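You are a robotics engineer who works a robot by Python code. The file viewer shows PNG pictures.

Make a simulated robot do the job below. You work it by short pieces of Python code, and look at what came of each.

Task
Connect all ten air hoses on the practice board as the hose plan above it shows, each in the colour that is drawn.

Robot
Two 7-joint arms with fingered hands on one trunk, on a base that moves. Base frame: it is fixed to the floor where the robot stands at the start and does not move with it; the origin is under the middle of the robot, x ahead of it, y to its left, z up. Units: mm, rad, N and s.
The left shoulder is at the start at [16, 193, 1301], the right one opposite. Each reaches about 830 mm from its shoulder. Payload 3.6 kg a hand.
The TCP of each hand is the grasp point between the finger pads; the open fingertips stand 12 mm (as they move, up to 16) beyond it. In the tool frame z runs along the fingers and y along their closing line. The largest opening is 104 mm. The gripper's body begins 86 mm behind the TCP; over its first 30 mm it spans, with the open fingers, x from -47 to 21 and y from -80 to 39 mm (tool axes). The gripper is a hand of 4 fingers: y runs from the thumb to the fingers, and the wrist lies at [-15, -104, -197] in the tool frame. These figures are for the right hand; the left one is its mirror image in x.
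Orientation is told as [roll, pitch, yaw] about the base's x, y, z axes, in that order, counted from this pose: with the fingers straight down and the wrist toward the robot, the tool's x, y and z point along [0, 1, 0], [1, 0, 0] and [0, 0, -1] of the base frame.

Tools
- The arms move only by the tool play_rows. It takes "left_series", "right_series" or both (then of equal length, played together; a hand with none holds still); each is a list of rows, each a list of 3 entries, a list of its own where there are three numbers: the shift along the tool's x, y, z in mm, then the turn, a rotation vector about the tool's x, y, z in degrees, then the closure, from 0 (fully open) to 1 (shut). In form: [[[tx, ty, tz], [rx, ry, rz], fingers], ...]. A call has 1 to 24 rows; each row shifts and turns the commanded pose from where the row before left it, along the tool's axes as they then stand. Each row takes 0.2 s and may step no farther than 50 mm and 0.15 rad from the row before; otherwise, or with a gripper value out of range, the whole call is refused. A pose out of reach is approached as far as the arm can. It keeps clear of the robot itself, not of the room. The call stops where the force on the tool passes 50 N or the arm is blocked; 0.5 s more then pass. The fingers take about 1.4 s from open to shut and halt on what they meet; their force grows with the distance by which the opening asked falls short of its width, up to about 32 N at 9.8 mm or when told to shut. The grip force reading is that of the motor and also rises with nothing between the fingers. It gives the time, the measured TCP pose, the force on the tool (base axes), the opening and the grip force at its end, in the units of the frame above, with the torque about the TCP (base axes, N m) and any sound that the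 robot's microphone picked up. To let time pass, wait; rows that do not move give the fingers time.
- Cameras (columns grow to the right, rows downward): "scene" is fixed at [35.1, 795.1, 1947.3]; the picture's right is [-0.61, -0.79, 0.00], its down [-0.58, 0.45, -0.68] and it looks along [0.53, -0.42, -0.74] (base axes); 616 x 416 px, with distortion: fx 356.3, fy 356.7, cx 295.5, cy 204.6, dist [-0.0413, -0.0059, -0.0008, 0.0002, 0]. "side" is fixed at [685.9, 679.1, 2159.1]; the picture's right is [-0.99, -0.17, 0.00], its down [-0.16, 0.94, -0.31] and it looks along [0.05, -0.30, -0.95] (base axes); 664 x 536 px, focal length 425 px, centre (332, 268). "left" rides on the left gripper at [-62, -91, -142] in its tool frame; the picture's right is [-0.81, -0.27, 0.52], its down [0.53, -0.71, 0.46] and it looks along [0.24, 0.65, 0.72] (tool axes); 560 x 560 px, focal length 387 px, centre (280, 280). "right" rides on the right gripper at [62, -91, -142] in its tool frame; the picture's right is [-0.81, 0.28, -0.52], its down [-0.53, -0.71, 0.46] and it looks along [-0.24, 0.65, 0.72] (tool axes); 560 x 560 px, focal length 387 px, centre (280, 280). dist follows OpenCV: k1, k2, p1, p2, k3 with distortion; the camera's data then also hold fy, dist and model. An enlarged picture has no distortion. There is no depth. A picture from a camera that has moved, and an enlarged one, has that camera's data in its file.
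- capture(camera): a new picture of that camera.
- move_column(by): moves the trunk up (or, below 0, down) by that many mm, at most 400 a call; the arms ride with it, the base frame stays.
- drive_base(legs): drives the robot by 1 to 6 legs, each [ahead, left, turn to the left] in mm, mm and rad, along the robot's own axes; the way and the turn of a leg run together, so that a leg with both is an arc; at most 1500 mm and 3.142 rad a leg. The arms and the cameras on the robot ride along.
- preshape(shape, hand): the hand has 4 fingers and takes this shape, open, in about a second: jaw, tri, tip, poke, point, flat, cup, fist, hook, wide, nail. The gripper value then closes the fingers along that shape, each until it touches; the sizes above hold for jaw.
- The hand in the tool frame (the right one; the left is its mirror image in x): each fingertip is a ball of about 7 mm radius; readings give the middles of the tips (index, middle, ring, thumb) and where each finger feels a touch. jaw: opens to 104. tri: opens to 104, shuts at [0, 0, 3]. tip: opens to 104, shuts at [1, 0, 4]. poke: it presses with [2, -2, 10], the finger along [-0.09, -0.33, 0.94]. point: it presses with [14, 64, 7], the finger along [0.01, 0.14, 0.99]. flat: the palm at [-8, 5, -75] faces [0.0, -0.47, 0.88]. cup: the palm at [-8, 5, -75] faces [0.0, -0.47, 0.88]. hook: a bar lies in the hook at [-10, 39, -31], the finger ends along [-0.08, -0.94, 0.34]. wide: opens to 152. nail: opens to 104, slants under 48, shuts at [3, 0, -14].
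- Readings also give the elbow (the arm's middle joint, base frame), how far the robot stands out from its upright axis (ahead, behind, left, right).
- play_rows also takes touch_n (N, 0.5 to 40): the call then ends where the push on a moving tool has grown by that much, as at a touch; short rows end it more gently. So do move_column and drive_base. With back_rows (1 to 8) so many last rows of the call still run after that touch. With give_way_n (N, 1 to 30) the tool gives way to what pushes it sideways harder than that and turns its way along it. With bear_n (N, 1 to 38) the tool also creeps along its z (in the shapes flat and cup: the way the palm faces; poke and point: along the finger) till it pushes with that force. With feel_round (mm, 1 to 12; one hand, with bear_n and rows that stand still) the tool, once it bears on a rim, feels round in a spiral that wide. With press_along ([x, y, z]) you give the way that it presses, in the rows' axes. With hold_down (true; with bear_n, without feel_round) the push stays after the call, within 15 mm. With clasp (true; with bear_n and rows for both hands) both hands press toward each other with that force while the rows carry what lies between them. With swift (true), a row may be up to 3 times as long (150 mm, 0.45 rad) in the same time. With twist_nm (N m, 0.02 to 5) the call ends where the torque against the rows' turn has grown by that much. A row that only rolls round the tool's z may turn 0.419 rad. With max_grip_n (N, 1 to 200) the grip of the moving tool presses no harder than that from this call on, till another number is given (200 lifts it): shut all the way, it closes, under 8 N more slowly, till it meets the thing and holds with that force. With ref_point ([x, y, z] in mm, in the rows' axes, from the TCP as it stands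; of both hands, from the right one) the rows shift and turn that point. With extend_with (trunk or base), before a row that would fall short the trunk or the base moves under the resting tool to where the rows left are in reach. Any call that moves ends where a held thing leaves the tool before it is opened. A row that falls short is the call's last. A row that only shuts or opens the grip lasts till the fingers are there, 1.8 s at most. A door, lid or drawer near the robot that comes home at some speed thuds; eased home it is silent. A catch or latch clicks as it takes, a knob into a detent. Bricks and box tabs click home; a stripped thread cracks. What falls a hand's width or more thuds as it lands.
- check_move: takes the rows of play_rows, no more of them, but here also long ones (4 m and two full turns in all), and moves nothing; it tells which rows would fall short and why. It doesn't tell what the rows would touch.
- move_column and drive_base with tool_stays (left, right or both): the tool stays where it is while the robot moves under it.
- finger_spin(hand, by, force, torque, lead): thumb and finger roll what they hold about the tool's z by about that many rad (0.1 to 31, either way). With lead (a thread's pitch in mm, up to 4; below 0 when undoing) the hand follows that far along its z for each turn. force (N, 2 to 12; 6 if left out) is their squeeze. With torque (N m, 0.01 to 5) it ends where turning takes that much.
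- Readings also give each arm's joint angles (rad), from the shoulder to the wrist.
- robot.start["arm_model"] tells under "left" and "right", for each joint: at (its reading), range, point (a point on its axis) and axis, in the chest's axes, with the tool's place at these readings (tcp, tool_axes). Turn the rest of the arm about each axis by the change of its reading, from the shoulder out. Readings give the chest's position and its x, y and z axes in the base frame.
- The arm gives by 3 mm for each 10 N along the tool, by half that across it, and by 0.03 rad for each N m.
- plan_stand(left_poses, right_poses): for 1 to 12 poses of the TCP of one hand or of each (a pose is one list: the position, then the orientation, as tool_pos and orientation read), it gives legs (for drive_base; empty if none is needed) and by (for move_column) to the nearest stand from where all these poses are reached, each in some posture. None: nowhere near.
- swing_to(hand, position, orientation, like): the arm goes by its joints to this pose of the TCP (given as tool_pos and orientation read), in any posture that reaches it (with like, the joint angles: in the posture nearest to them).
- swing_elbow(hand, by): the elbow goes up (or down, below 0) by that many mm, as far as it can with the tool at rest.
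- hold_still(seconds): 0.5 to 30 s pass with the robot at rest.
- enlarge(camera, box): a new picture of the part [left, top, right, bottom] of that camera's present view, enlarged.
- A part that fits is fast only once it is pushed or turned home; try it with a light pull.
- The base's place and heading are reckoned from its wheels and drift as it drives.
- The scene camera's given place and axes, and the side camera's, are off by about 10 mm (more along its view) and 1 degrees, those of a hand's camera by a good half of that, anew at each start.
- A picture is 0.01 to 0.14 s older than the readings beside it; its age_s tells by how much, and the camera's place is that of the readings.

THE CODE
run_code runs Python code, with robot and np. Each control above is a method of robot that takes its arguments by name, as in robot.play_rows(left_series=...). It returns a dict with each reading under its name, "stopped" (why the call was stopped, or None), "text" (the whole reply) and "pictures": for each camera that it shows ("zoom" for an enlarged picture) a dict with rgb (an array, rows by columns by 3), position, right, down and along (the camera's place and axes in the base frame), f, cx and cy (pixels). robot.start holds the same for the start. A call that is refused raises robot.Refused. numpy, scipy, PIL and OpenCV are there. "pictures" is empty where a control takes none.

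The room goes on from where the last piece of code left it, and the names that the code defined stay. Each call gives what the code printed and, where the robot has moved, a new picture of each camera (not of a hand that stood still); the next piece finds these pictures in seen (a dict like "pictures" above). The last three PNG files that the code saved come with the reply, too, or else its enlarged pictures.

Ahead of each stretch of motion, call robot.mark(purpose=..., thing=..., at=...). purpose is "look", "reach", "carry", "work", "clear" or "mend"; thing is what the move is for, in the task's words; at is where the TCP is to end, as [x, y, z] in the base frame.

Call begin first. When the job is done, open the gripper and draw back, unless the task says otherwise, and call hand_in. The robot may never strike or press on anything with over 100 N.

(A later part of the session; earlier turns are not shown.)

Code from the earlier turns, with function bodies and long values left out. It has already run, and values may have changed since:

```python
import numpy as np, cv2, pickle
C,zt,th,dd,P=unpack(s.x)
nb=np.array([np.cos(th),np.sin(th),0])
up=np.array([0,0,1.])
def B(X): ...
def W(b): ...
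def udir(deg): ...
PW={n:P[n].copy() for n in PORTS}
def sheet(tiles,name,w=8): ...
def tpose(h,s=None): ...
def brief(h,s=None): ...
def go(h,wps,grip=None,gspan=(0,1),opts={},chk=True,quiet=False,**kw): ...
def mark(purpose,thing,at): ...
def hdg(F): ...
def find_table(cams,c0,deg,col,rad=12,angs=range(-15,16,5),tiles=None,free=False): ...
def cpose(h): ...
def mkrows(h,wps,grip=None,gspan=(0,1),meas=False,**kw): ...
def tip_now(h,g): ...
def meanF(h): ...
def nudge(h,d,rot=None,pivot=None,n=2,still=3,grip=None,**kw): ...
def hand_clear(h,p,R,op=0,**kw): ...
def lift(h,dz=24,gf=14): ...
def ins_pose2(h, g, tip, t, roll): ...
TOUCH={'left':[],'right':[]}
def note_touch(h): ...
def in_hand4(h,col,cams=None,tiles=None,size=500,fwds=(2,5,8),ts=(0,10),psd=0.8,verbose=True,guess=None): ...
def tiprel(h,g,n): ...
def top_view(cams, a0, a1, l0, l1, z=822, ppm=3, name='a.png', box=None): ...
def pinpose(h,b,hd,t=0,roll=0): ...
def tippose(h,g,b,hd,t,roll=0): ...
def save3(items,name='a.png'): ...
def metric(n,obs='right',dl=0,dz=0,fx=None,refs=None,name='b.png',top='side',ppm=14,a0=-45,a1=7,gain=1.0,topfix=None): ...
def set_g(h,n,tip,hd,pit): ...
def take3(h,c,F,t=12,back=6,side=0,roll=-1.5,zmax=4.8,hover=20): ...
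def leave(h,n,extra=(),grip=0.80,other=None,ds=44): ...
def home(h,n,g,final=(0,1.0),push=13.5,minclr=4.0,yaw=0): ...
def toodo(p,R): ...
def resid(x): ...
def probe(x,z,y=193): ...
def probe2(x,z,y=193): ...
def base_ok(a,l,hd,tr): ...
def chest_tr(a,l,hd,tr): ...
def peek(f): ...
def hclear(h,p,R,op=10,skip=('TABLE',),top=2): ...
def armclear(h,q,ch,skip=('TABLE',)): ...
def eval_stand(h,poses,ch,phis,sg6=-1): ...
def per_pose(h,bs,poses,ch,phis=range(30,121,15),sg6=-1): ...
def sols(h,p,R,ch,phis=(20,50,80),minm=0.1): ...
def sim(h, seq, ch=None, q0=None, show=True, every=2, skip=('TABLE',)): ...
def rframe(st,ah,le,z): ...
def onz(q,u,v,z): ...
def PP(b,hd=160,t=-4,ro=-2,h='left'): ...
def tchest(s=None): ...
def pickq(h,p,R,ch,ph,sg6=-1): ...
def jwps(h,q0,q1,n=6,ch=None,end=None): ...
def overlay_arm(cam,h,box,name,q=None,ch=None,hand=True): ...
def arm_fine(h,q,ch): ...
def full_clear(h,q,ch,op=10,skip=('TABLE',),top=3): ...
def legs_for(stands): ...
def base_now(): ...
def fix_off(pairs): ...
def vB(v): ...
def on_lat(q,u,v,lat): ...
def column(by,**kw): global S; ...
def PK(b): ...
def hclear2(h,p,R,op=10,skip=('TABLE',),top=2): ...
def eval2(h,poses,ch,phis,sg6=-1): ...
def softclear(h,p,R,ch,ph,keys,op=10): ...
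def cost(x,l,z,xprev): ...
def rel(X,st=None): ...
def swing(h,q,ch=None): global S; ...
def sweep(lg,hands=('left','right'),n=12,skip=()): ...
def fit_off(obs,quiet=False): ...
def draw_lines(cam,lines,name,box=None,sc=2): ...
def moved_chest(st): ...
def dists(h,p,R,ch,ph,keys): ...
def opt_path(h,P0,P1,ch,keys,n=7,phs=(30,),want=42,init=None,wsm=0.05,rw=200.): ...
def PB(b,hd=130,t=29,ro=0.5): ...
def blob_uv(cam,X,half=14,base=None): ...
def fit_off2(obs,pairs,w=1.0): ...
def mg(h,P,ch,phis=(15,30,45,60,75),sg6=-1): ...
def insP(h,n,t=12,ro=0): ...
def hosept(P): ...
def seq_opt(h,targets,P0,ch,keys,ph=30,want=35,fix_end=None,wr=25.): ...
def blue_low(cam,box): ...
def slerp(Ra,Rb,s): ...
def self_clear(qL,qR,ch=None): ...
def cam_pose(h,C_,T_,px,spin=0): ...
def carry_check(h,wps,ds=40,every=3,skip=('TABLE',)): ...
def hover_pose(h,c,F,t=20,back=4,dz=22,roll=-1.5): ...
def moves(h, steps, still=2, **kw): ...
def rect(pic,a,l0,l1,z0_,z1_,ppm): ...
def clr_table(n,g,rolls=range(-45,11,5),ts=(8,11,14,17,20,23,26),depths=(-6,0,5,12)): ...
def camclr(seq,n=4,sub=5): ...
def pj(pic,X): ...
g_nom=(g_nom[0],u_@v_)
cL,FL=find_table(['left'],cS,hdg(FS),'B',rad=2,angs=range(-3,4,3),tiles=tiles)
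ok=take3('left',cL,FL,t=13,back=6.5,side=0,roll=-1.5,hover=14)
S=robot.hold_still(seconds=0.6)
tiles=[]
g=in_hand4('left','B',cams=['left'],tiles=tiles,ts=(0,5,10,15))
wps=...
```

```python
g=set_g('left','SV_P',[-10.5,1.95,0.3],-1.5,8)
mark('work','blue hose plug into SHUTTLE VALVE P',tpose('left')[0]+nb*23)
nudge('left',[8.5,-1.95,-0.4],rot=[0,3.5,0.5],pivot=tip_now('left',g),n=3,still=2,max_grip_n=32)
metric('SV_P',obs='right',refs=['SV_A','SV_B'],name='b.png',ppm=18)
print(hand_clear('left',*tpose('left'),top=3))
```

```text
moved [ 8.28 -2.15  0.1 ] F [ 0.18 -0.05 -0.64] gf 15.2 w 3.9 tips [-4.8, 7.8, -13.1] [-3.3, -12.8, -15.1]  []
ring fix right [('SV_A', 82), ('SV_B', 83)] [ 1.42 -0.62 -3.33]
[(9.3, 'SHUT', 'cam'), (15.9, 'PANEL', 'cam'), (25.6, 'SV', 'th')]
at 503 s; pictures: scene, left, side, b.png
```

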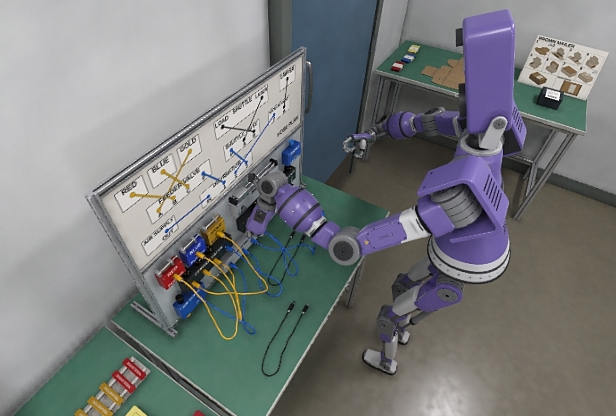

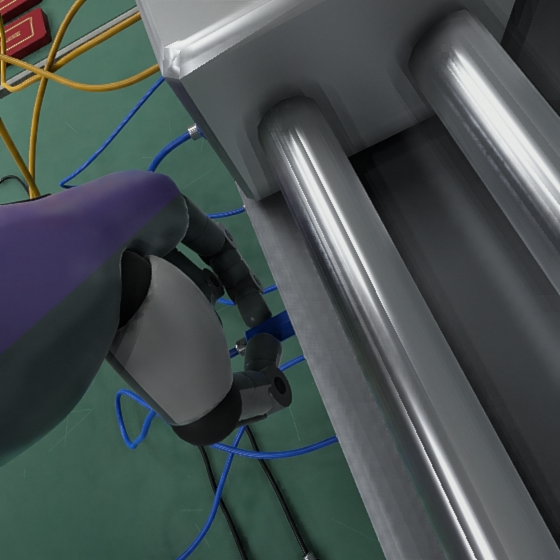

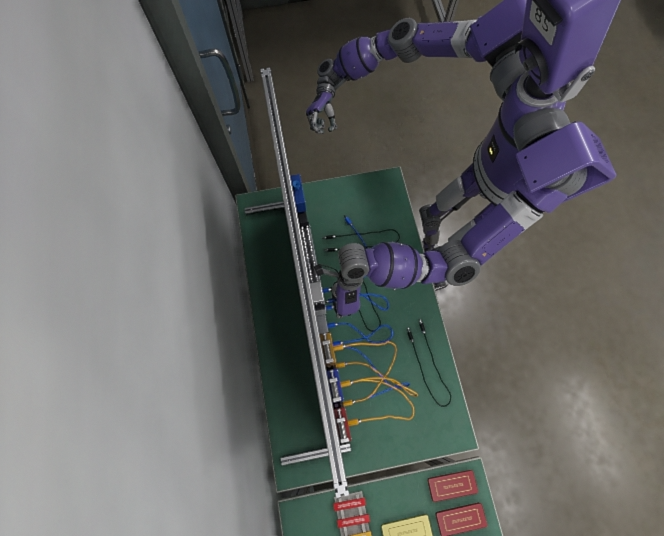

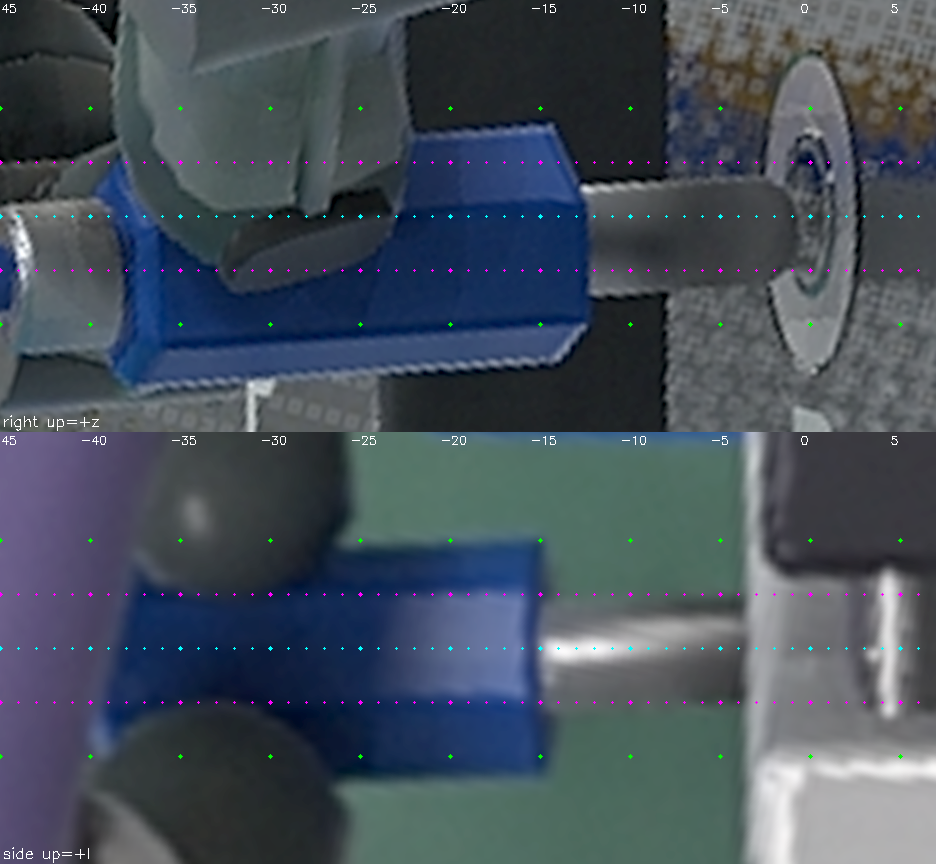

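```python
p,R=tpose('left'); cam=p+R@np.array([-62,-91,-142]); print(B(cam).round(0))
save3([('right',cam-up*10,60),('scene',cam,60),('side',cam,60)],'a.png')
```

```text
[  -0.   84. 1140.]
at 503 s; pictures: a.png
```

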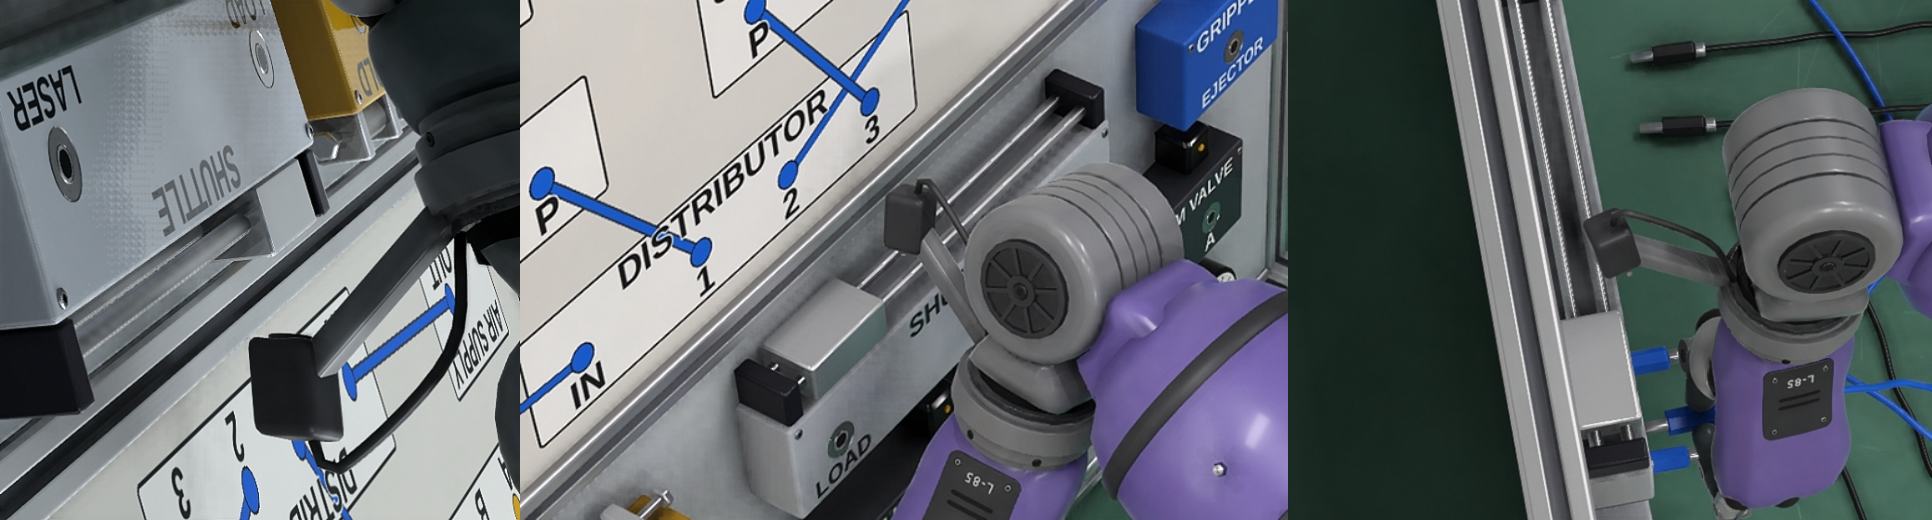

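```python
g=set_g('left','SV_P',[-1.6,-0.75,-0.7],2,3.5)
moves('left',[[0.5,0.75,0.7],[2.3,0.1,0.1],[2.3,0.1,0.2],[1.8,0.2,0.4]],still=2,touch_n=9,max_grip_n=32)
t_=tiprel('left',g,'SV_P'); F_=meanF('left'); print(t_,F_,hand_clear('left',*tpose('left'),top=3))
metric('SV_P',obs='right',refs=['SV_A','SV_B'],name='b.png',ppm=18)
```

```text
moved [ 6.6 -0.7  1.7] F [-3.6 -0.2 -0.2] w 3.3 gf 31.8 None []
[ 4.97 -1.48  1.03] [-3.56 -0.25 -0.25] [(9.4, 'PANEL', 'cam'), (10.9, 'SHUT', 'cam'), (19.0, 'SV', 'th')]
ring fix right [('SV_A', 82), ('SV_B', 81)] [ 1.38 -0.57 -3.27]
at 504 s; pictures: scene, left, side, b.png
```

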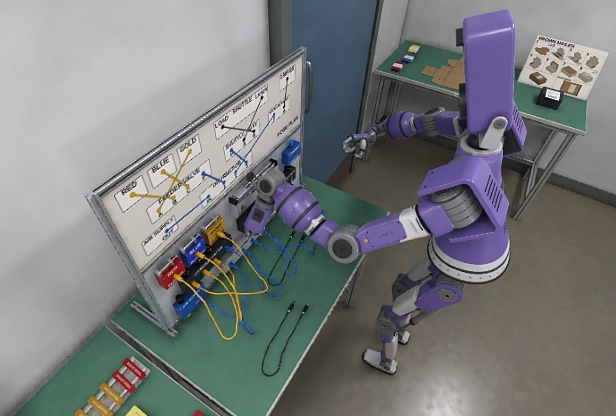

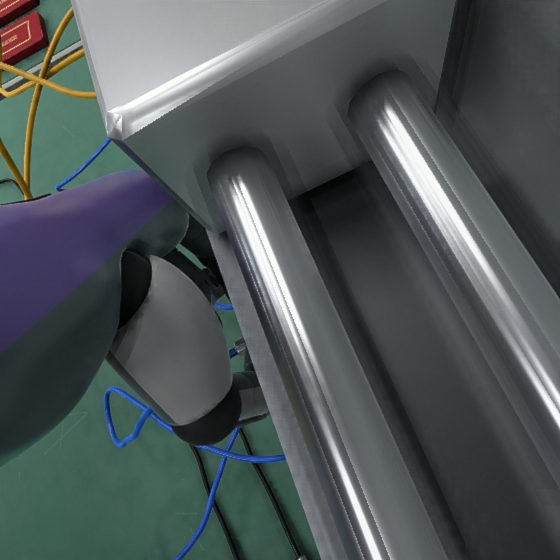

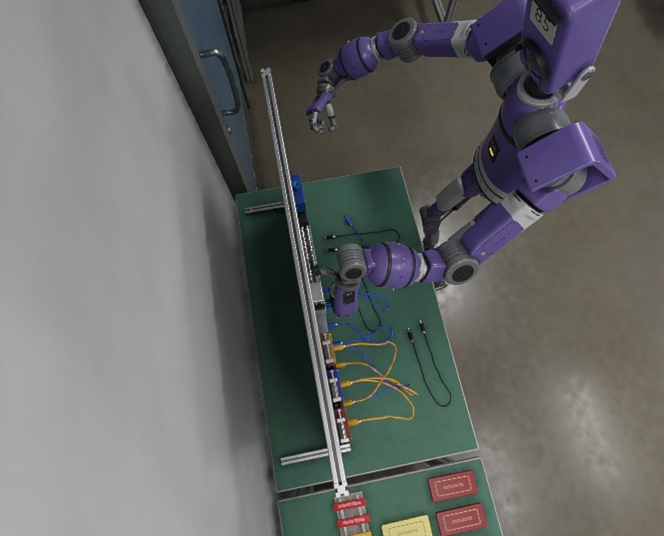

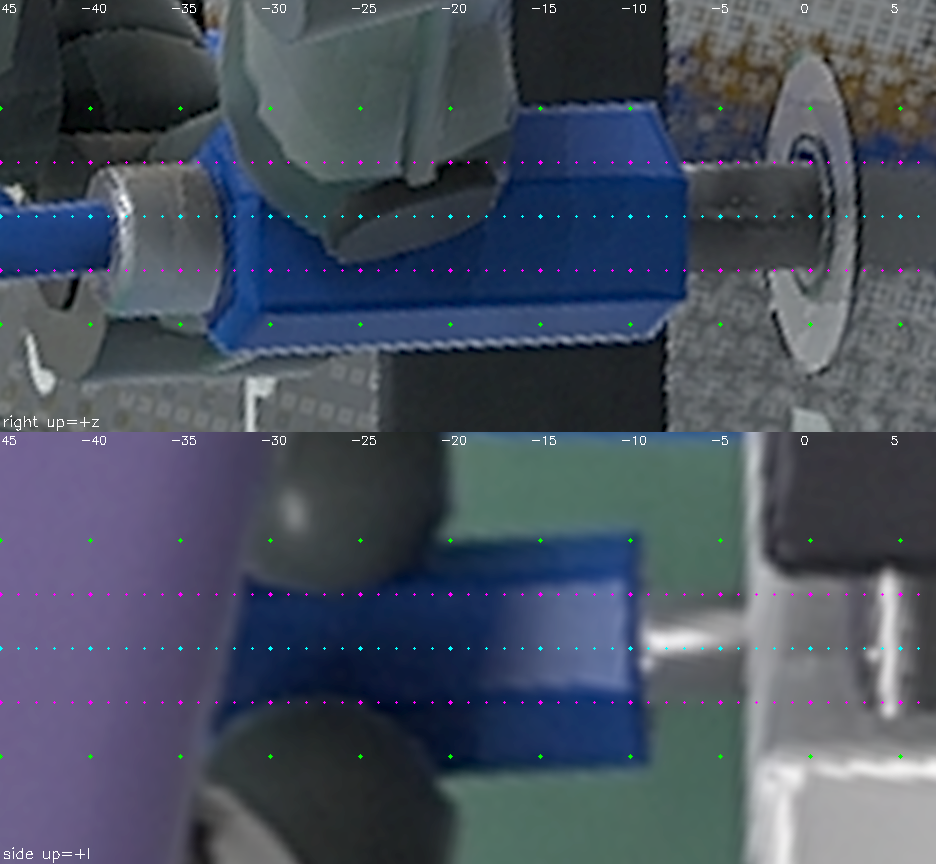

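```python
g=set_g('left','SV_P',[3.7,0,0],2.5,2)
print(home('left','SV_P',g,final=(0.8,0.7),push=17,minclr=5))
metric('SV_P',obs='right',refs=['SV_A','SV_B'],name='b.png',ppm=18)
```

```text
lean -3.0 [(6.0, 'PANEL', 'cam')]
moved [13.55  2.57  0.5 ] F [-18.47  -0.68   2.67] gf 32.0 w 2.0 tips [-4.3, 8.2, -12.1] [0.8, -11.8, -14.9]  ['heard: snap']
by pose [16.69  2.64  2.06] [(5.1, 'PANEL', 'cam'), (6.3, 'SV', 'th'), (10.7, 'SHUT', 'thb')]
True
ring fix right [('SV_A', 79), ('SV_B', 79)] [ 1.64 -0.78 -1.64]
at 506 s; pictures: scene, left, side, b.png
```

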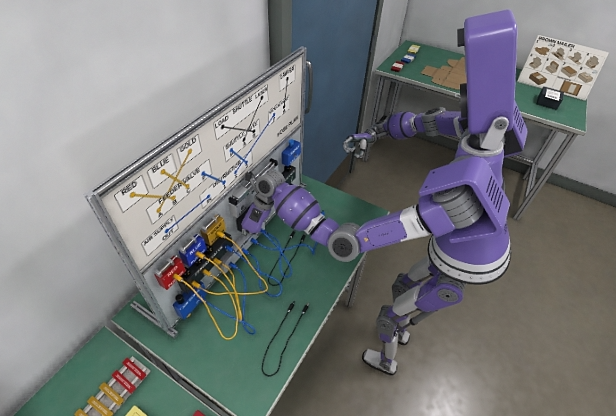

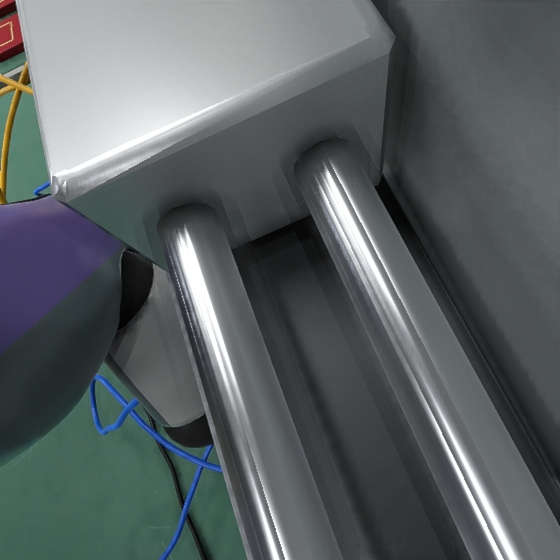

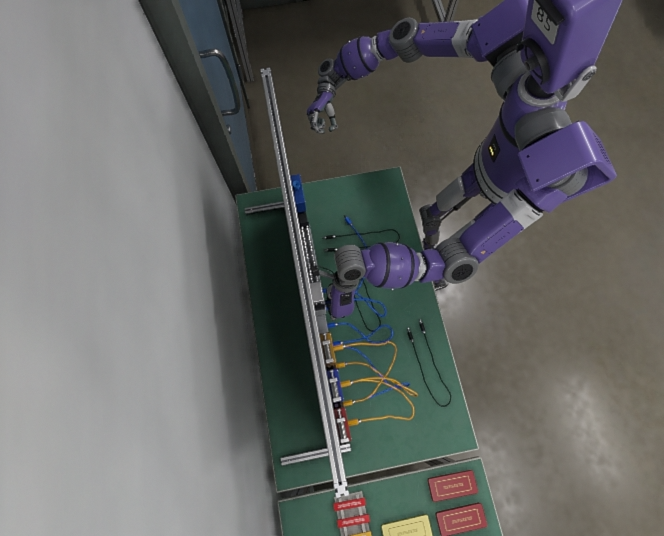

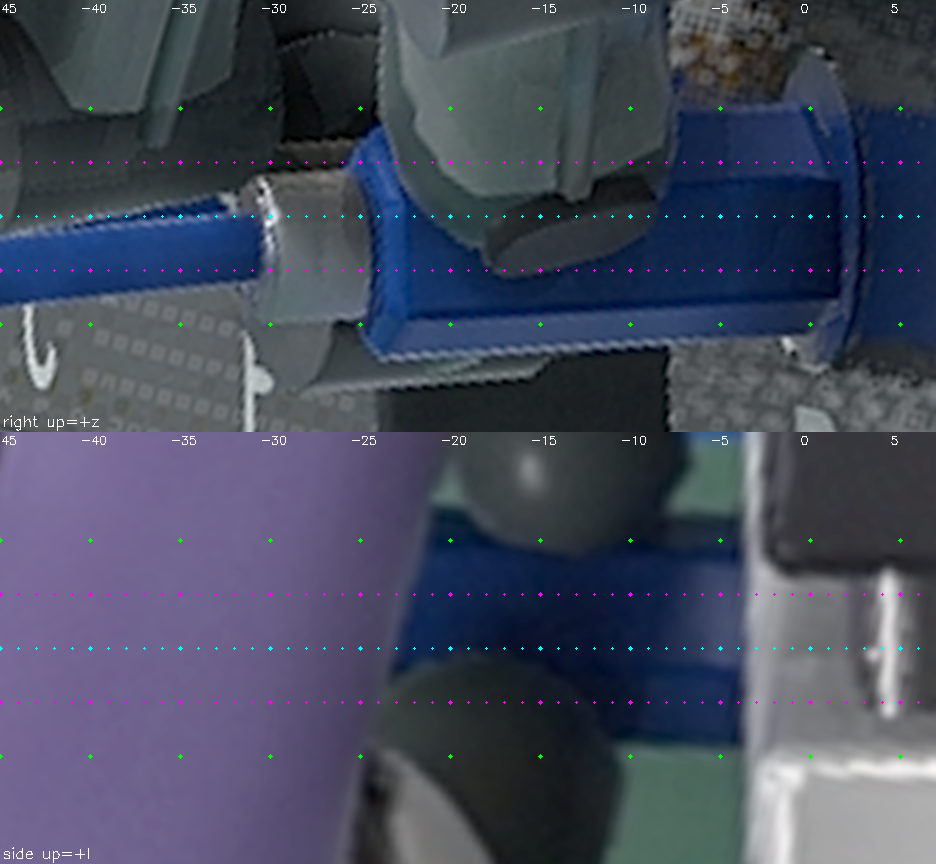

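```python
wp_leave=leave('left','SV_P')
print([B(p).round(0) for p,R in wp_leave], B(tpose('left')[0]).round(0))
tiles=[]
for a_,l_,h_ in ((-91,-27,-80),(-62,-90,-3),(-66,-136,-3)):
    try: find_table(['side'],W([a_,l_,zt]),h_,'K',rad=5,angs=range(-6,7,3),tiles=tiles)
    except Exception as e: print('ERR',e)
try: cS,FS=find_table(['right'],W([-135,-34,zt]),-82,'K',rad=5,angs=range(-6,7,3),tiles=tiles)
except Exception as e: print('ERR',e)
sheet(tiles,'a.png',4)
clr_table('SV_A',g_nom,rolls=[-45,-40,-35,-30,-25,-20,-10,0,5],ts=(5,11,14,17,23))
```

```text
moved [-1.56 -1.54  0.8 ] F [6.52 1.5  1.02] gf 32.4 w 1.8 tips [-4.3, 8.2, -12.1] [-0.9, -12.8, -15.6]  []
[array([-43., 116., 970.]), array([ -72.,  108., 1006.])] [-16. 116. 969.]
plug [-86.85 -24.95 825.47] hdg -88.7 pitch 0.0 roll -0 score 0.01 inl 4/118
plug [-62.4  -89.38 825.47] hdg -7.9 pitch -0.0 roll 10 score 0.53 inl 63/128
plug [ -65.33 -135.29  825.47] hdg -3.5 pitch -0.0 roll 6 score 0.50 inl 74/131
plug [-134.06  -28.03  825.47] hdg -81.6 pitch -0.0 roll 3 score 0.20 inl 28/72
roll -45: |t5 -15.6 VV/cam |t11 -14.8 VV/cam |t14 -14.8 VV/cam |t17  -8.9 VV/cam |t23   6.5 VV/cam
roll -40: |t5 -15.0 PANEL/cam |t11   0.5 PANEL/cam |t14   0.9 VV/cam |t17   0.6 VV/cam |t23   8.3 VV/cam
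roll -35: |t5 -15.0 PANEL/cam |t11   0.5 PANEL/cam |t14   5.2 GRIPB/cam |t17   6.3 GRIPB/cam |t23  10.8 SV/th
roll -30: |t5 -15.0 PANEL/cam |t11   0.5 PANEL/cam |t14   8.3 PANEL/cam |t17  10.7 SV/th |t23  10.8 SV/th
roll -25: |t5 -15.0 PANEL/cam |t11   0.5 PANEL/cam |t14   8.3 PANEL/cam |t17   9.8 SHUT/cam |t23  10.8 SV/th
roll -20: |t5 -15.0 PANEL/cam |t11   0.5 PANEL/cam |t14   1.2 SHUT/cam |t17   1.1 SHUT/cam |t23   8.9 SHUT/cam
roll -10: |t5 -19.7 SHUT/cam |t11 -19.5 SHUT/cam |t14 -16.6 SHUT/cam |t17  -8.8 SHUT/cam |t23   6.6 SHUT/cam
roll   0: |t5 -15.0 PANEL/cam |t11 -11.8 SHUT/cam |t14 -11.9 SHUT/cam |t17  -8.9 SHUT/cam |t23   5.1 plugS/iPI
roll   5: |t5 -15.0 PANEL/cam |t11  -4.2 SHUT/cam |t14  -4.3 SHUT/cam |t17  -4.6 SHUT/cam |t23   1.1 plugS/iPI
at 509 s; pictures: scene, left, side, a.png
```

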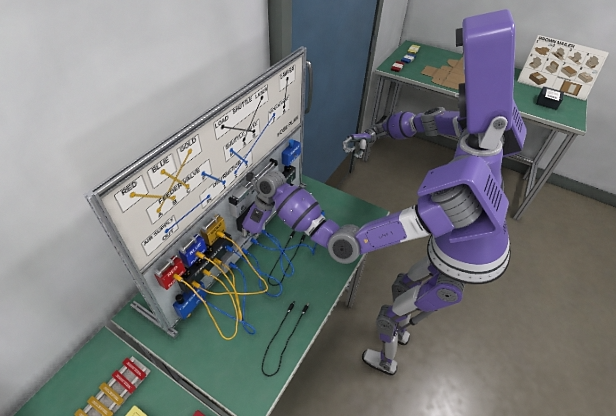

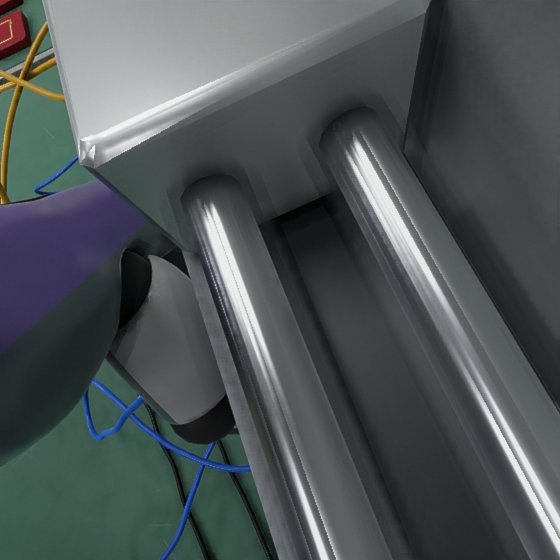

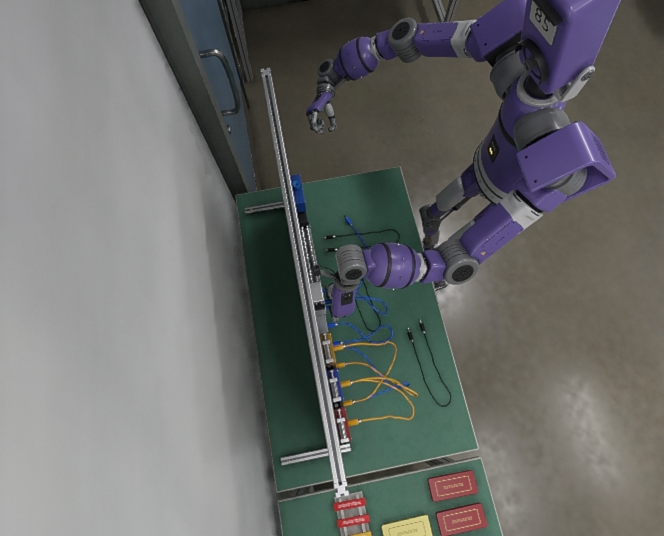

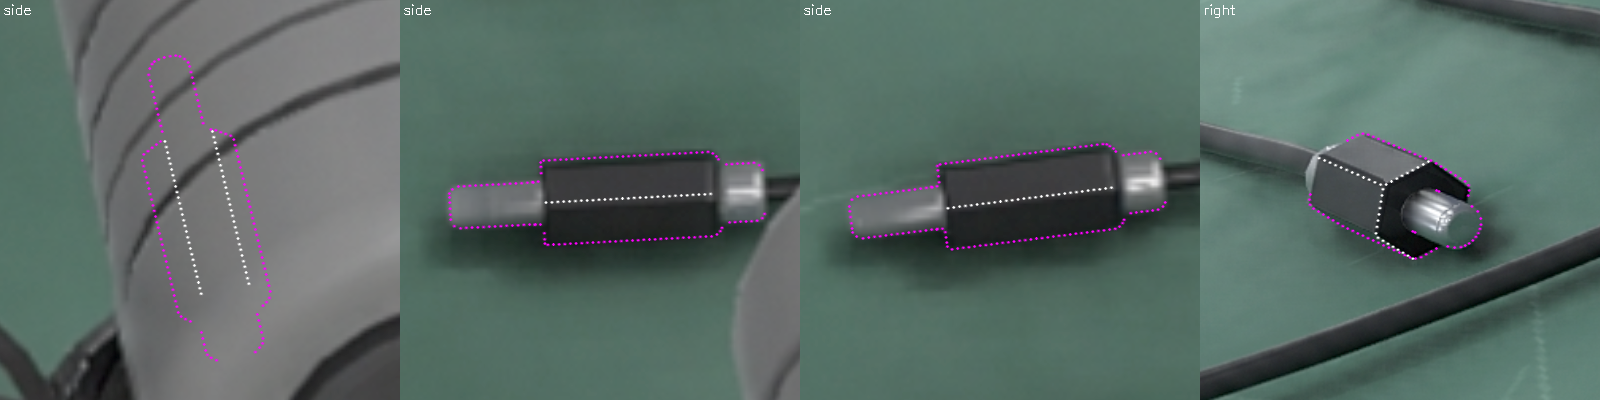

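```python
def Fh(deg):
    x=udir(deg); return np.column_stack([x,np.cross(up,x),up])
print(np.round(FS,2), np.round(Fh(hdg(FS)),2))
cS=W([-134.5,-33,zt]); FS=Fh(-82)
pc,Rc=cpose('left')
wps=[(pc-nb*22+up*2,Rc),wp_leave[1],pinpose('left',[-130,15,995],-35,16,8),pinpose('left',[-142,-45,915],-75,13,-2),hover_pose('left',cS,FS,t=12,back=6.5,roll=-3)]
rows,seq=mkrows('left',wps,ds=40); print(camclr(seq,3))
_=carry_check('left',wps,every=2)
```

```text
[[ 0.47  0.88 -0.05]
 [-0.88  0.47 -0.03]
 [-0.    0.06  1.  ]] [[ 0.47  0.88  0.  ]
 [-0.88  0.47  0.  ]
 [ 0.   -0.    1.  ]]
[11.1, 14.7, 15.7, 17.3, 19.0, 25.3, 32.0, 38.9, 46.0, 53.1, 61.7, 66.8, 71.9, 77.0, 82.2]
   1 [-62. 110. 994.] [ 0.83  0.45 -0.24  1.55  0.23 -1.89  1.71] e 0.0 [(27.4, 'plugSV_P', 'i')] el [-388.  128. 1088.]
   3 [-94.  72. 996.] [ 0.72  0.48 -0.3   1.8   0.24 -1.91  1.63] e 0.0 [(49.6, 'plugSV_P', 'i')] el [-415.  136. 1072.]
   5 [-121.   28.  984.] [ 0.63  0.5  -0.41  1.97  0.2  -1.85  1.57] e 0.0 [(72.6, 'plugSV_P', 'iPIP')] el [-438.  140. 1059.]
   7 [-133.   -1.  962.] [ 0.56  0.54 -0.5   2.03  0.18 -1.7   1.47] e 0.0 [(91.8, 'SV', 'iPIP')] el [-457.  149. 1054.]
   9 [-136.  -20.  935.] [ 0.52  0.59 -0.58  2.02  0.18 -1.49  1.34] e 0.0 [(88.4, 'SV', 'iPIP')] el [-472.  161. 1055.]
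   11 [-140.  -40.  907.] [ 0.49  0.63 -0.66  1.98  0.19 -1.28  1.2 ] e 0.0 [(88.9, 'SV', 'iPIP')] el [-480.  170. 1057.]
   13 [-136.  -30.  848.] [ 0.46  0.67 -0.72  1.8   0.21 -0.98  1.07] e 0.0 [(85.5, 'plugD3', 'iPIP')] el [-490.  177. 1059.]
   14 [-135.  -27.  835.] [ 0.46  0.67 -0.73  1.75  0.22 -0.92  1.05] e 0.0 [(83.2, 'plugD3', 'iPIP')] el [-490.  177. 1059.]
at 509 s; pictures: none, as the robot has not moved
```

```python
mark('reach','black hose (SHUTTLE VALVE A to LASER), first plug',cS)
go('left',wps,grip=0.81,gspan=(0.2,1),ds=40)
tiles=[]
cL,FL=find_table(['left'],cS,hdg(FS),'K',rad=4,angs=range(-3,4,3),tiles=tiles)
cN,FN=find_table(['left','right'],W([-90,-27,zt]),-82,'K',rad=4,angs=range(-3,4,3),tiles=tiles)
print(B(cL).round(1),hdg(FL),(cL-cS).round(1))
sheet(tiles,'a.png',4)
top_view(['side'],-400,20,-330,330,z=823,ppm=1.4,name='c.png')
```

```text
left t 511.9 tcp [-136.93  -25.31  835.  ] F(a,l,z) [-0.39  0.37  0.2 ] w 19.9 gf 0.0 tips [-2.5, 17.0, -14.4] [-3.0, -17.7, -14.8] q [ 0.46  0.68 -0.73  1.76  0.22 -0.93  1.05] el [-492.  178. 1059.] stopped: None
   | left joints allow a turn about the tool's z of: [0.698, -3.142] | stops so far: 1
   rows 15 err [-2.7  0.5 -0.2] [ 0.27 -0.09 -0.29]
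plug [-134.14  -36.52  825.47] hdg -82.1 pitch 0.0 roll 1 score 0.35 inl 67/131
plug [-90.04 -26.92 825.47] hdg -83.8 pitch 0.0 roll 11 score 0.34 inl 50/201
[-134.1  -36.5  825.5] -82.13123186086344 [ 1.5 -3.2  0. ]
at 512 s; pictures: scene, left, side, a.png, c.png
```

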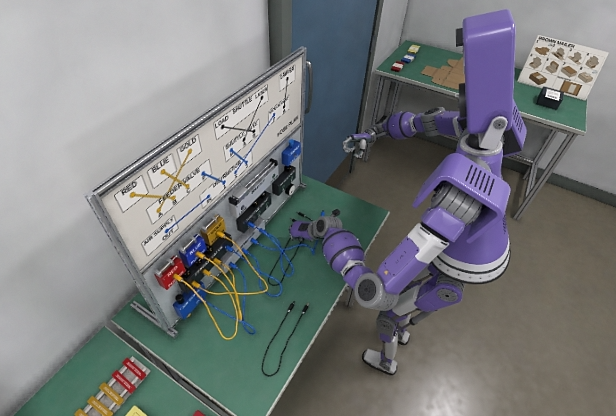

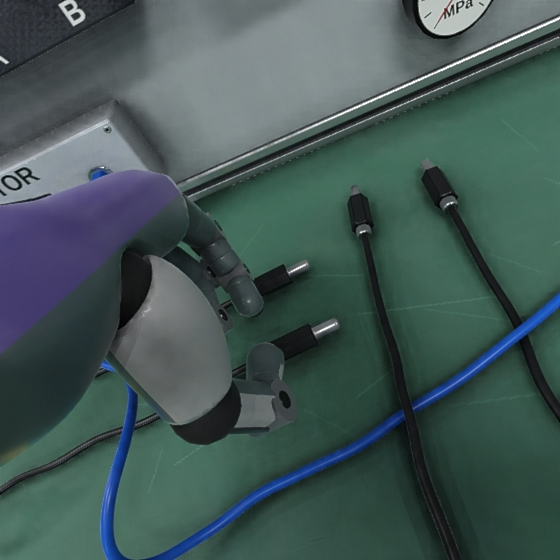

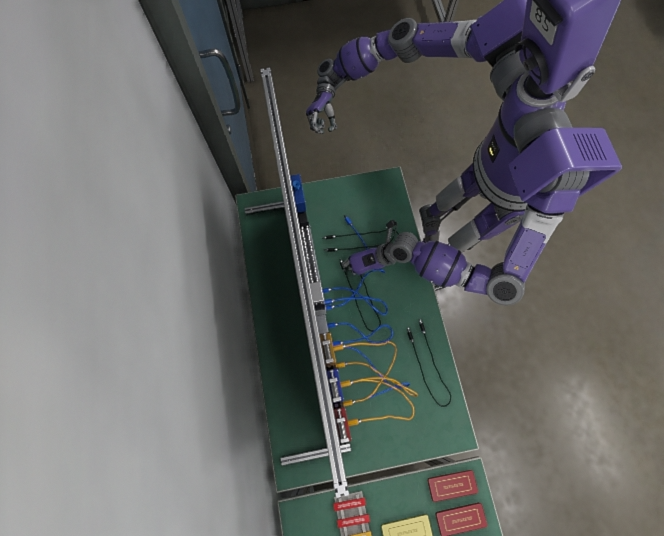

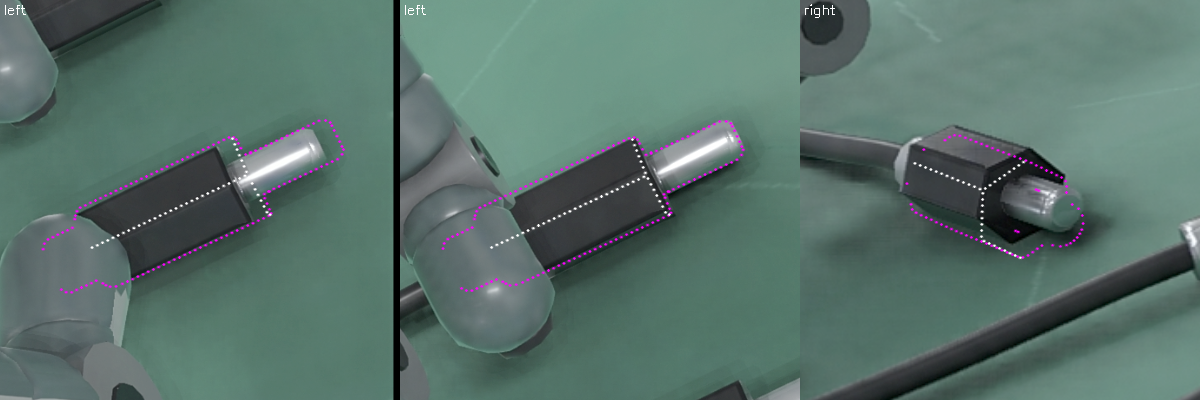

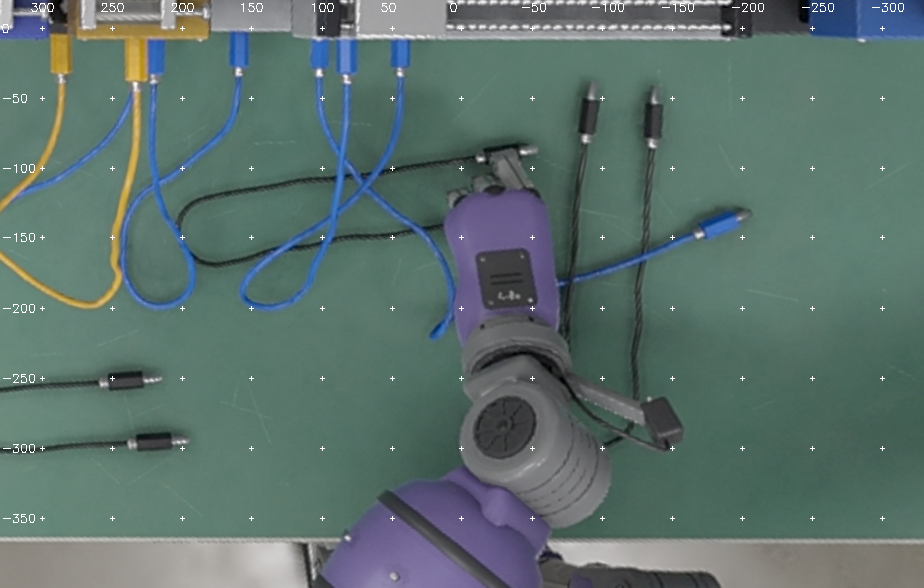

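```python
tiles=[]
cL,FL=find_table(['left'],W([-134.5,-33.7,zt]),-82.1,'K',rad=0.4,angs=[0],tiles=tiles)
sheet(tiles,'c.png',4)
assert abs(B(cL)[1]+33.7)<1.2
ok=take3('left',cL,FL,t=12,back=6.5,side=-3,roll=-3,hover=14)
print(ok)
if ok is not False:
    mark('carry','black hose plug to SHUTTLE VALVE A',PW['SV_A']-nb*20)
    lift('left',24,gf=28)
    TOUCH['left']=[];note_touch('left')
    tiles=[]; g=in_hand4('left','K',cams=['left'],tiles=tiles,ts=(5,10,15)); sheet(tiles,'a.png',3)
```

```text
plug [-134.78  -33.8   825.47] hdg -81.5 pitch -0.0 roll 5 score 0.32 inl 66/131
low: pinch rel [-6.4 -0.7  2.7] [0.4, -0.7, 1.2] None
pressed: pinch rel [-6.1 -0.1  3.4] [-0.42  0.1   2.47] [None, None, None, [2.1, -19.8, -7.9]]
shut: pinch rel [-5.8 -0.5  3.6] w 8.1 gf 4.6 [-4.3, 9.5, -14.3] [-2.6, -12.4, -15.3] [[-3.1, 5.4, -10.9], None, None, [-2.0, -8.5, -12.1]]
True
left t 516.6 tcp [-135.55  -27.56  836.3 ] F(a,l,z) [ 1.02  0.14 -0.8 ] w 4.7 gf 11.4 tips [-3.7, 7.3, -12.8] [-3.1, -12.5, -15.3] q [ 0.46  0.67 -0.72  1.76  0.22 -0.94  1.05] el [-491.  176. 1054.] stopped: None
   | left_touch: [[-1.4, 3.1, -9.3], -, -, [-2.7, -8.0, -9.6]] | left joints allow a turn about the tool's z of: [0.698, -3.142] | stops so far: 1
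in hand ['left'] seat [-3.3  -2.45 -9.45] c [-8.11 -2.48 -8.41] tip [-32.66  -1.74  -3.78] tilt 10.7 yaw 1.7 | tip world [-133.2   -58.71  846.72] hdg -80.0 pitch 1.4 score 96 inl 89/204
    runners-up [(95, 0.0), (95, -0.0), (94, -0.0), (94, -0.2), (94, -0.3)]
at 517 s; pictures: scene, left, side, c.png, a.png
```

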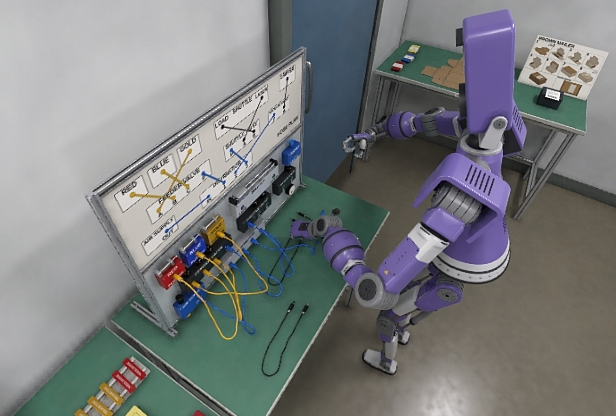

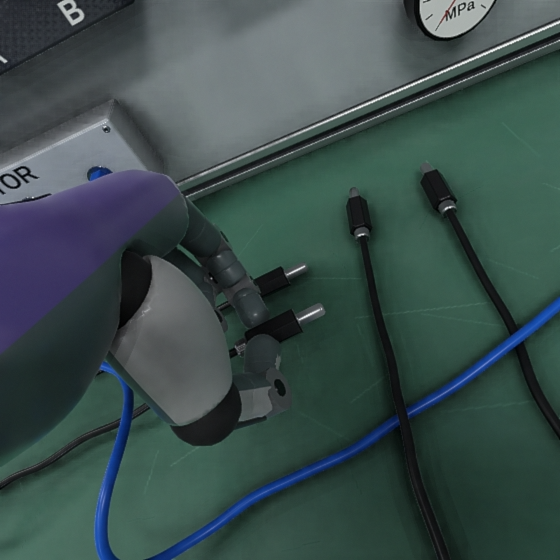

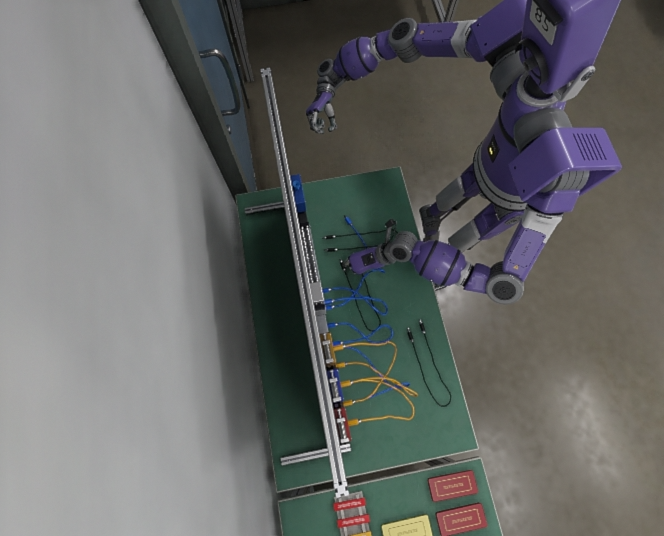

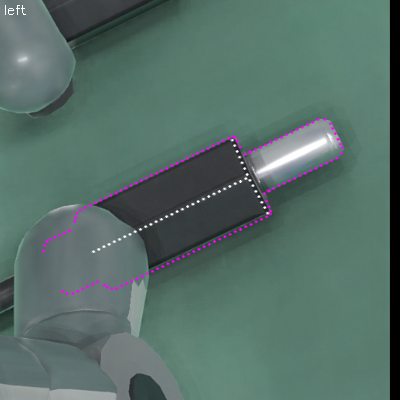

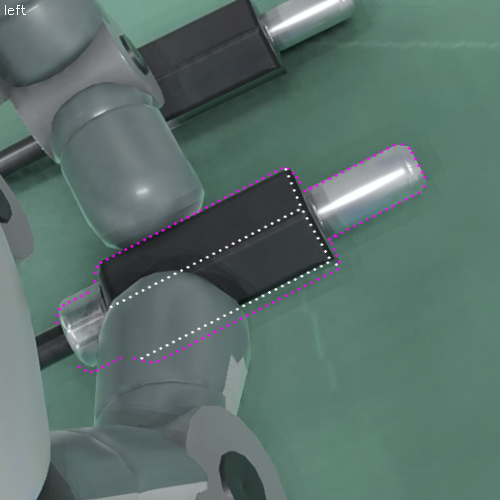

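```python
wps=[tippose('left',g,[-150,-100,895],-76,12,-3),tippose('left',g,[-128,-65,968],-48,13,-8),tippose('left',g,[-80,25,986],-16,14,-20),tippose('left',g,[-42,57,981],-2,14,-28),ins_pose2('left',g,PW['SV_A']-nb*12,14,-28)]
_=carry_check('left',wps,every=2)
mark('carry','black hose plug to SHUTTLE VALVE A',wps[-1][0])
go('left',wps,ds=34)
metric('SV_A',obs='right',refs=['SV_B','VV_P'],name='b.png',ppm=18,gain=1.5)
top_view(['side'],-400,20,-330,330,z=823,ppm=1.4,name='a.png')
```

```text
1 [-152.  -61.  878.] [ 0.45  0.6  -0.71  1.94  0.1  -1.19  1.16] e 0.0 [(109.0, 'VV', 'iPIP')] el [-491.  159. 1046.]
   3 [-151.  -57.  916.] [ 0.45  0.52 -0.68  2.04 -0.05 -1.44  1.29] e 0.0 [(104.6, 'SV', 'iPIP')] el [-487.  139. 1036.]
   5 [-147.  -42.  951.] [ 0.48  0.44 -0.66  2.08 -0.2  -1.67  1.4 ] e 0.0 [(106.6, 'SV', 'iPIP')] el [-474.  116. 1030.]
   7 [-133.  -13.  964.] [ 0.53  0.38 -0.66  2.01 -0.35 -1.81  1.48] e 0.0 [(102.4, 'SV', 'iPIP')] el [-460.  100. 1029.]
   9 [-118.   19.  971.] [ 0.59  0.33 -0.66  1.88 -0.5  -1.9   1.57] e 0.0 [(93.5, 'plugSV_P', 'iPIP')] el [-442.   85. 1033.]
   11 [-96.  48. 974.] [ 0.68  0.27 -0.66  1.66 -0.62 -1.96  1.67] e 0.0 [(71.8, 'plugSV_P', 'iDIP')] el [-415.   64. 1042.]
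   13 [-55.  66. 970.] [ 0.84  0.16 -0.66  1.27 -0.69 -1.93  1.78] e 0.0 [(33.7, 'SHUT', 'cam')] el [-373.   30. 1067.]
   14 [-43.  67. 969.] [ 0.88  0.13 -0.65  1.18 -0.69 -1.9   1.8 ] e 0.0 [(23.0, 'SHUT', 'cam')] el [-364.   23. 1075.]
left t 520.2 tcp [-44.17  67.6  967.5 ] F(a,l,z) [-0.34  0.24  0.2 ] w 3.5 gf 12.5 tips [-3.7, 7.3, -12.8] [-4.2, -13.4, -14.6] q [ 0.84  0.08 -0.54  1.2  -0.8  -1.86  1.74] el [-373.   13. 1063.] stopped: None
   | left_touch: [[-3.6, 2.5, -9.5], -, -, [-1.6, -8.1, -9.2]] | left joints allow a turn about the tool's z of: [4.363, -1.047] | stops so far: 1
   rows 15 err [-1.5 -0.2 -1.6] [-0.38 -0.24  0.41]
ring fix right [('SV_B', 79), ('VV_P', 85)] [ 0.85 -0.74 -2.76]
at 521 s; pictures: scene, left, side, b.png, a.png
```

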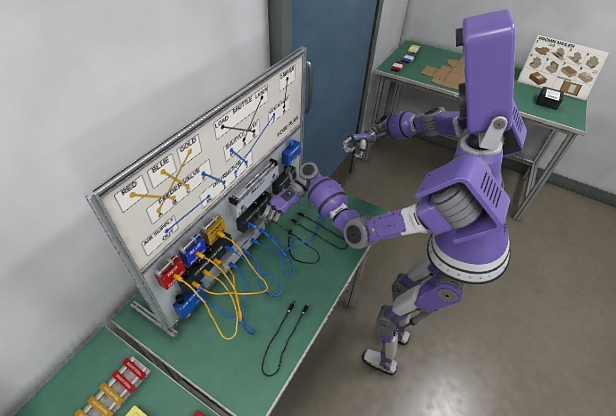

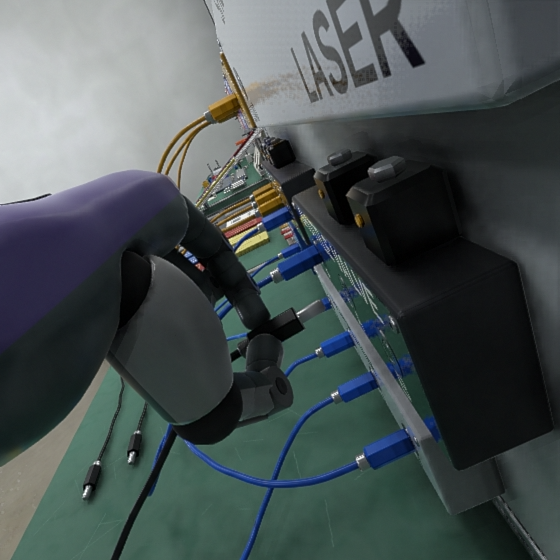

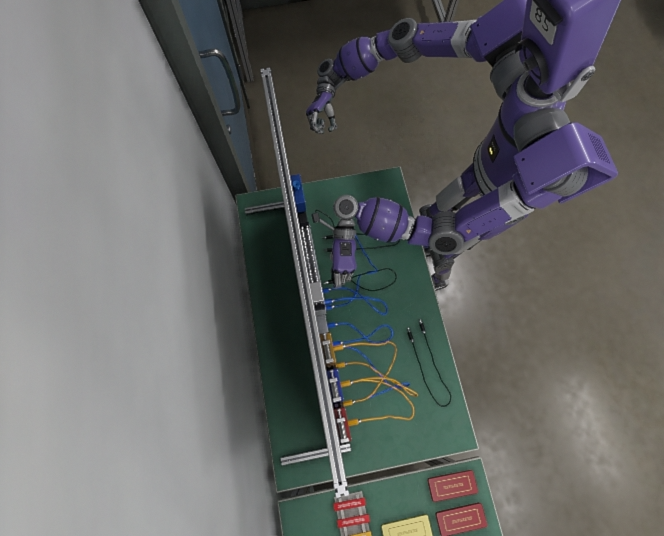

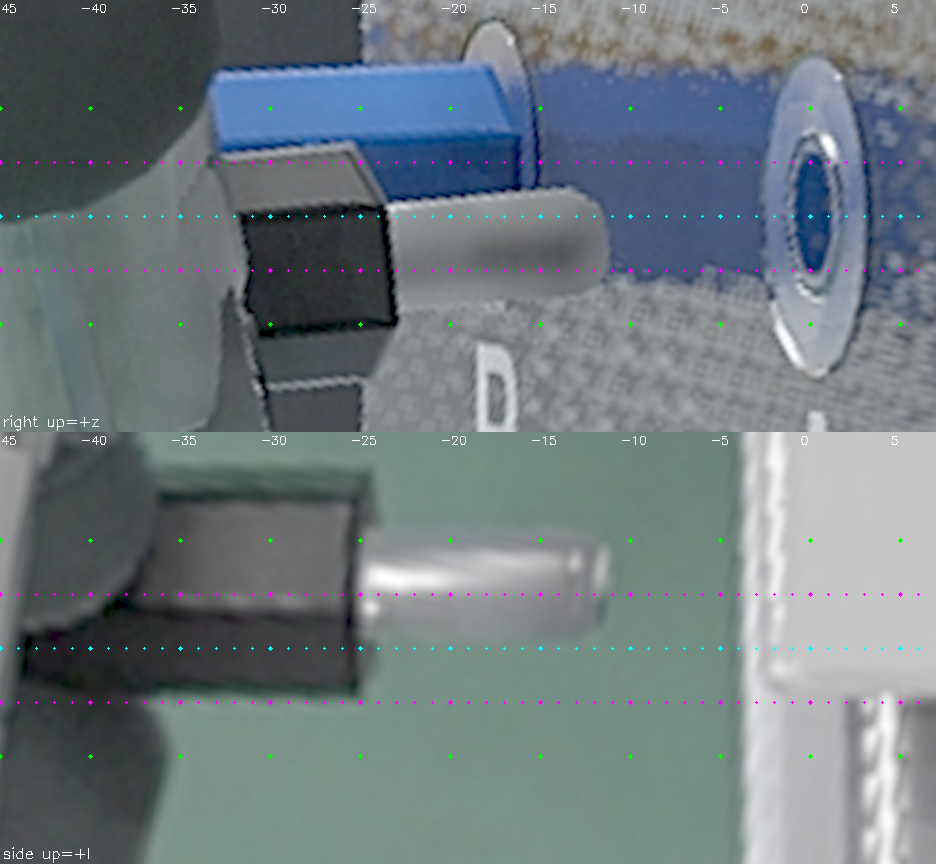

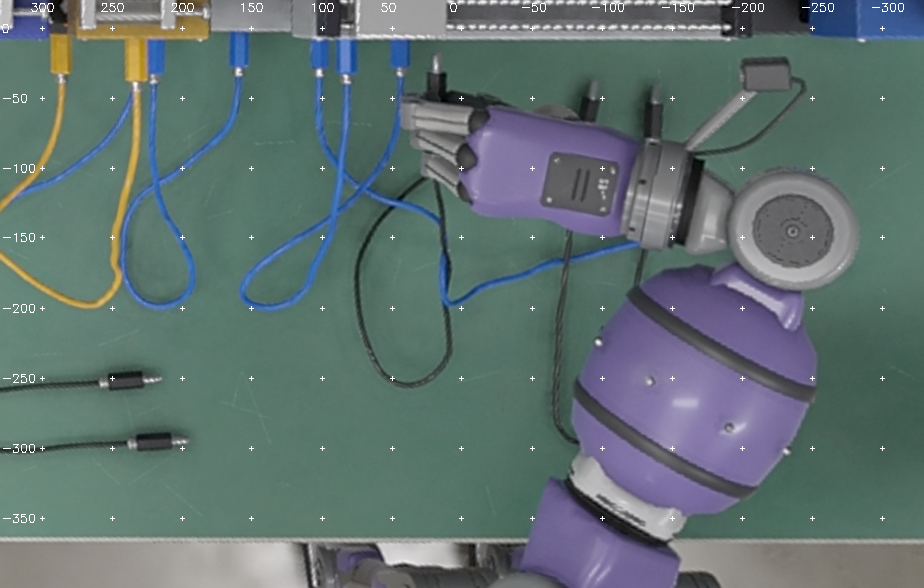

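```python
g=set_g('left','SV_A',[-11.3,2.8,-1.55],0,5)
mark('work','black hose plug into SHUTTLE VALVE A',tpose('left')[0]+nb*23)
nudge('left',[9.0,-2.8,1.5],rot=[0,1.5,0],pivot=tip_now('left',g),n=3,still=2,max_grip_n=32)
metric('SV_A',obs='right',refs=['SV_B','VV_P'],name='b.png',ppm=18,gain=1.5)
print(hand_clear('left',*tpose('left'),top=3))
```

```text
moved [10.07 -1.98  1.4 ] F [-0.45 -0.45  0.09] gf 14.7 w 3.6 tips [-3.7, 7.3, -12.8] [-4.2, -13.4, -14.6]  []
ring fix right [('SV_B', 81), ('VV_P', 84)] [ 0.83 -1.03 -2.7 ]
[(14.3, 'GRIPB', 'cam'), (19.2, 'SHUT', 'cam'), (25.1, 'PANEL', 'cam')]
at 522 s; pictures: scene, left, side, b.png
```

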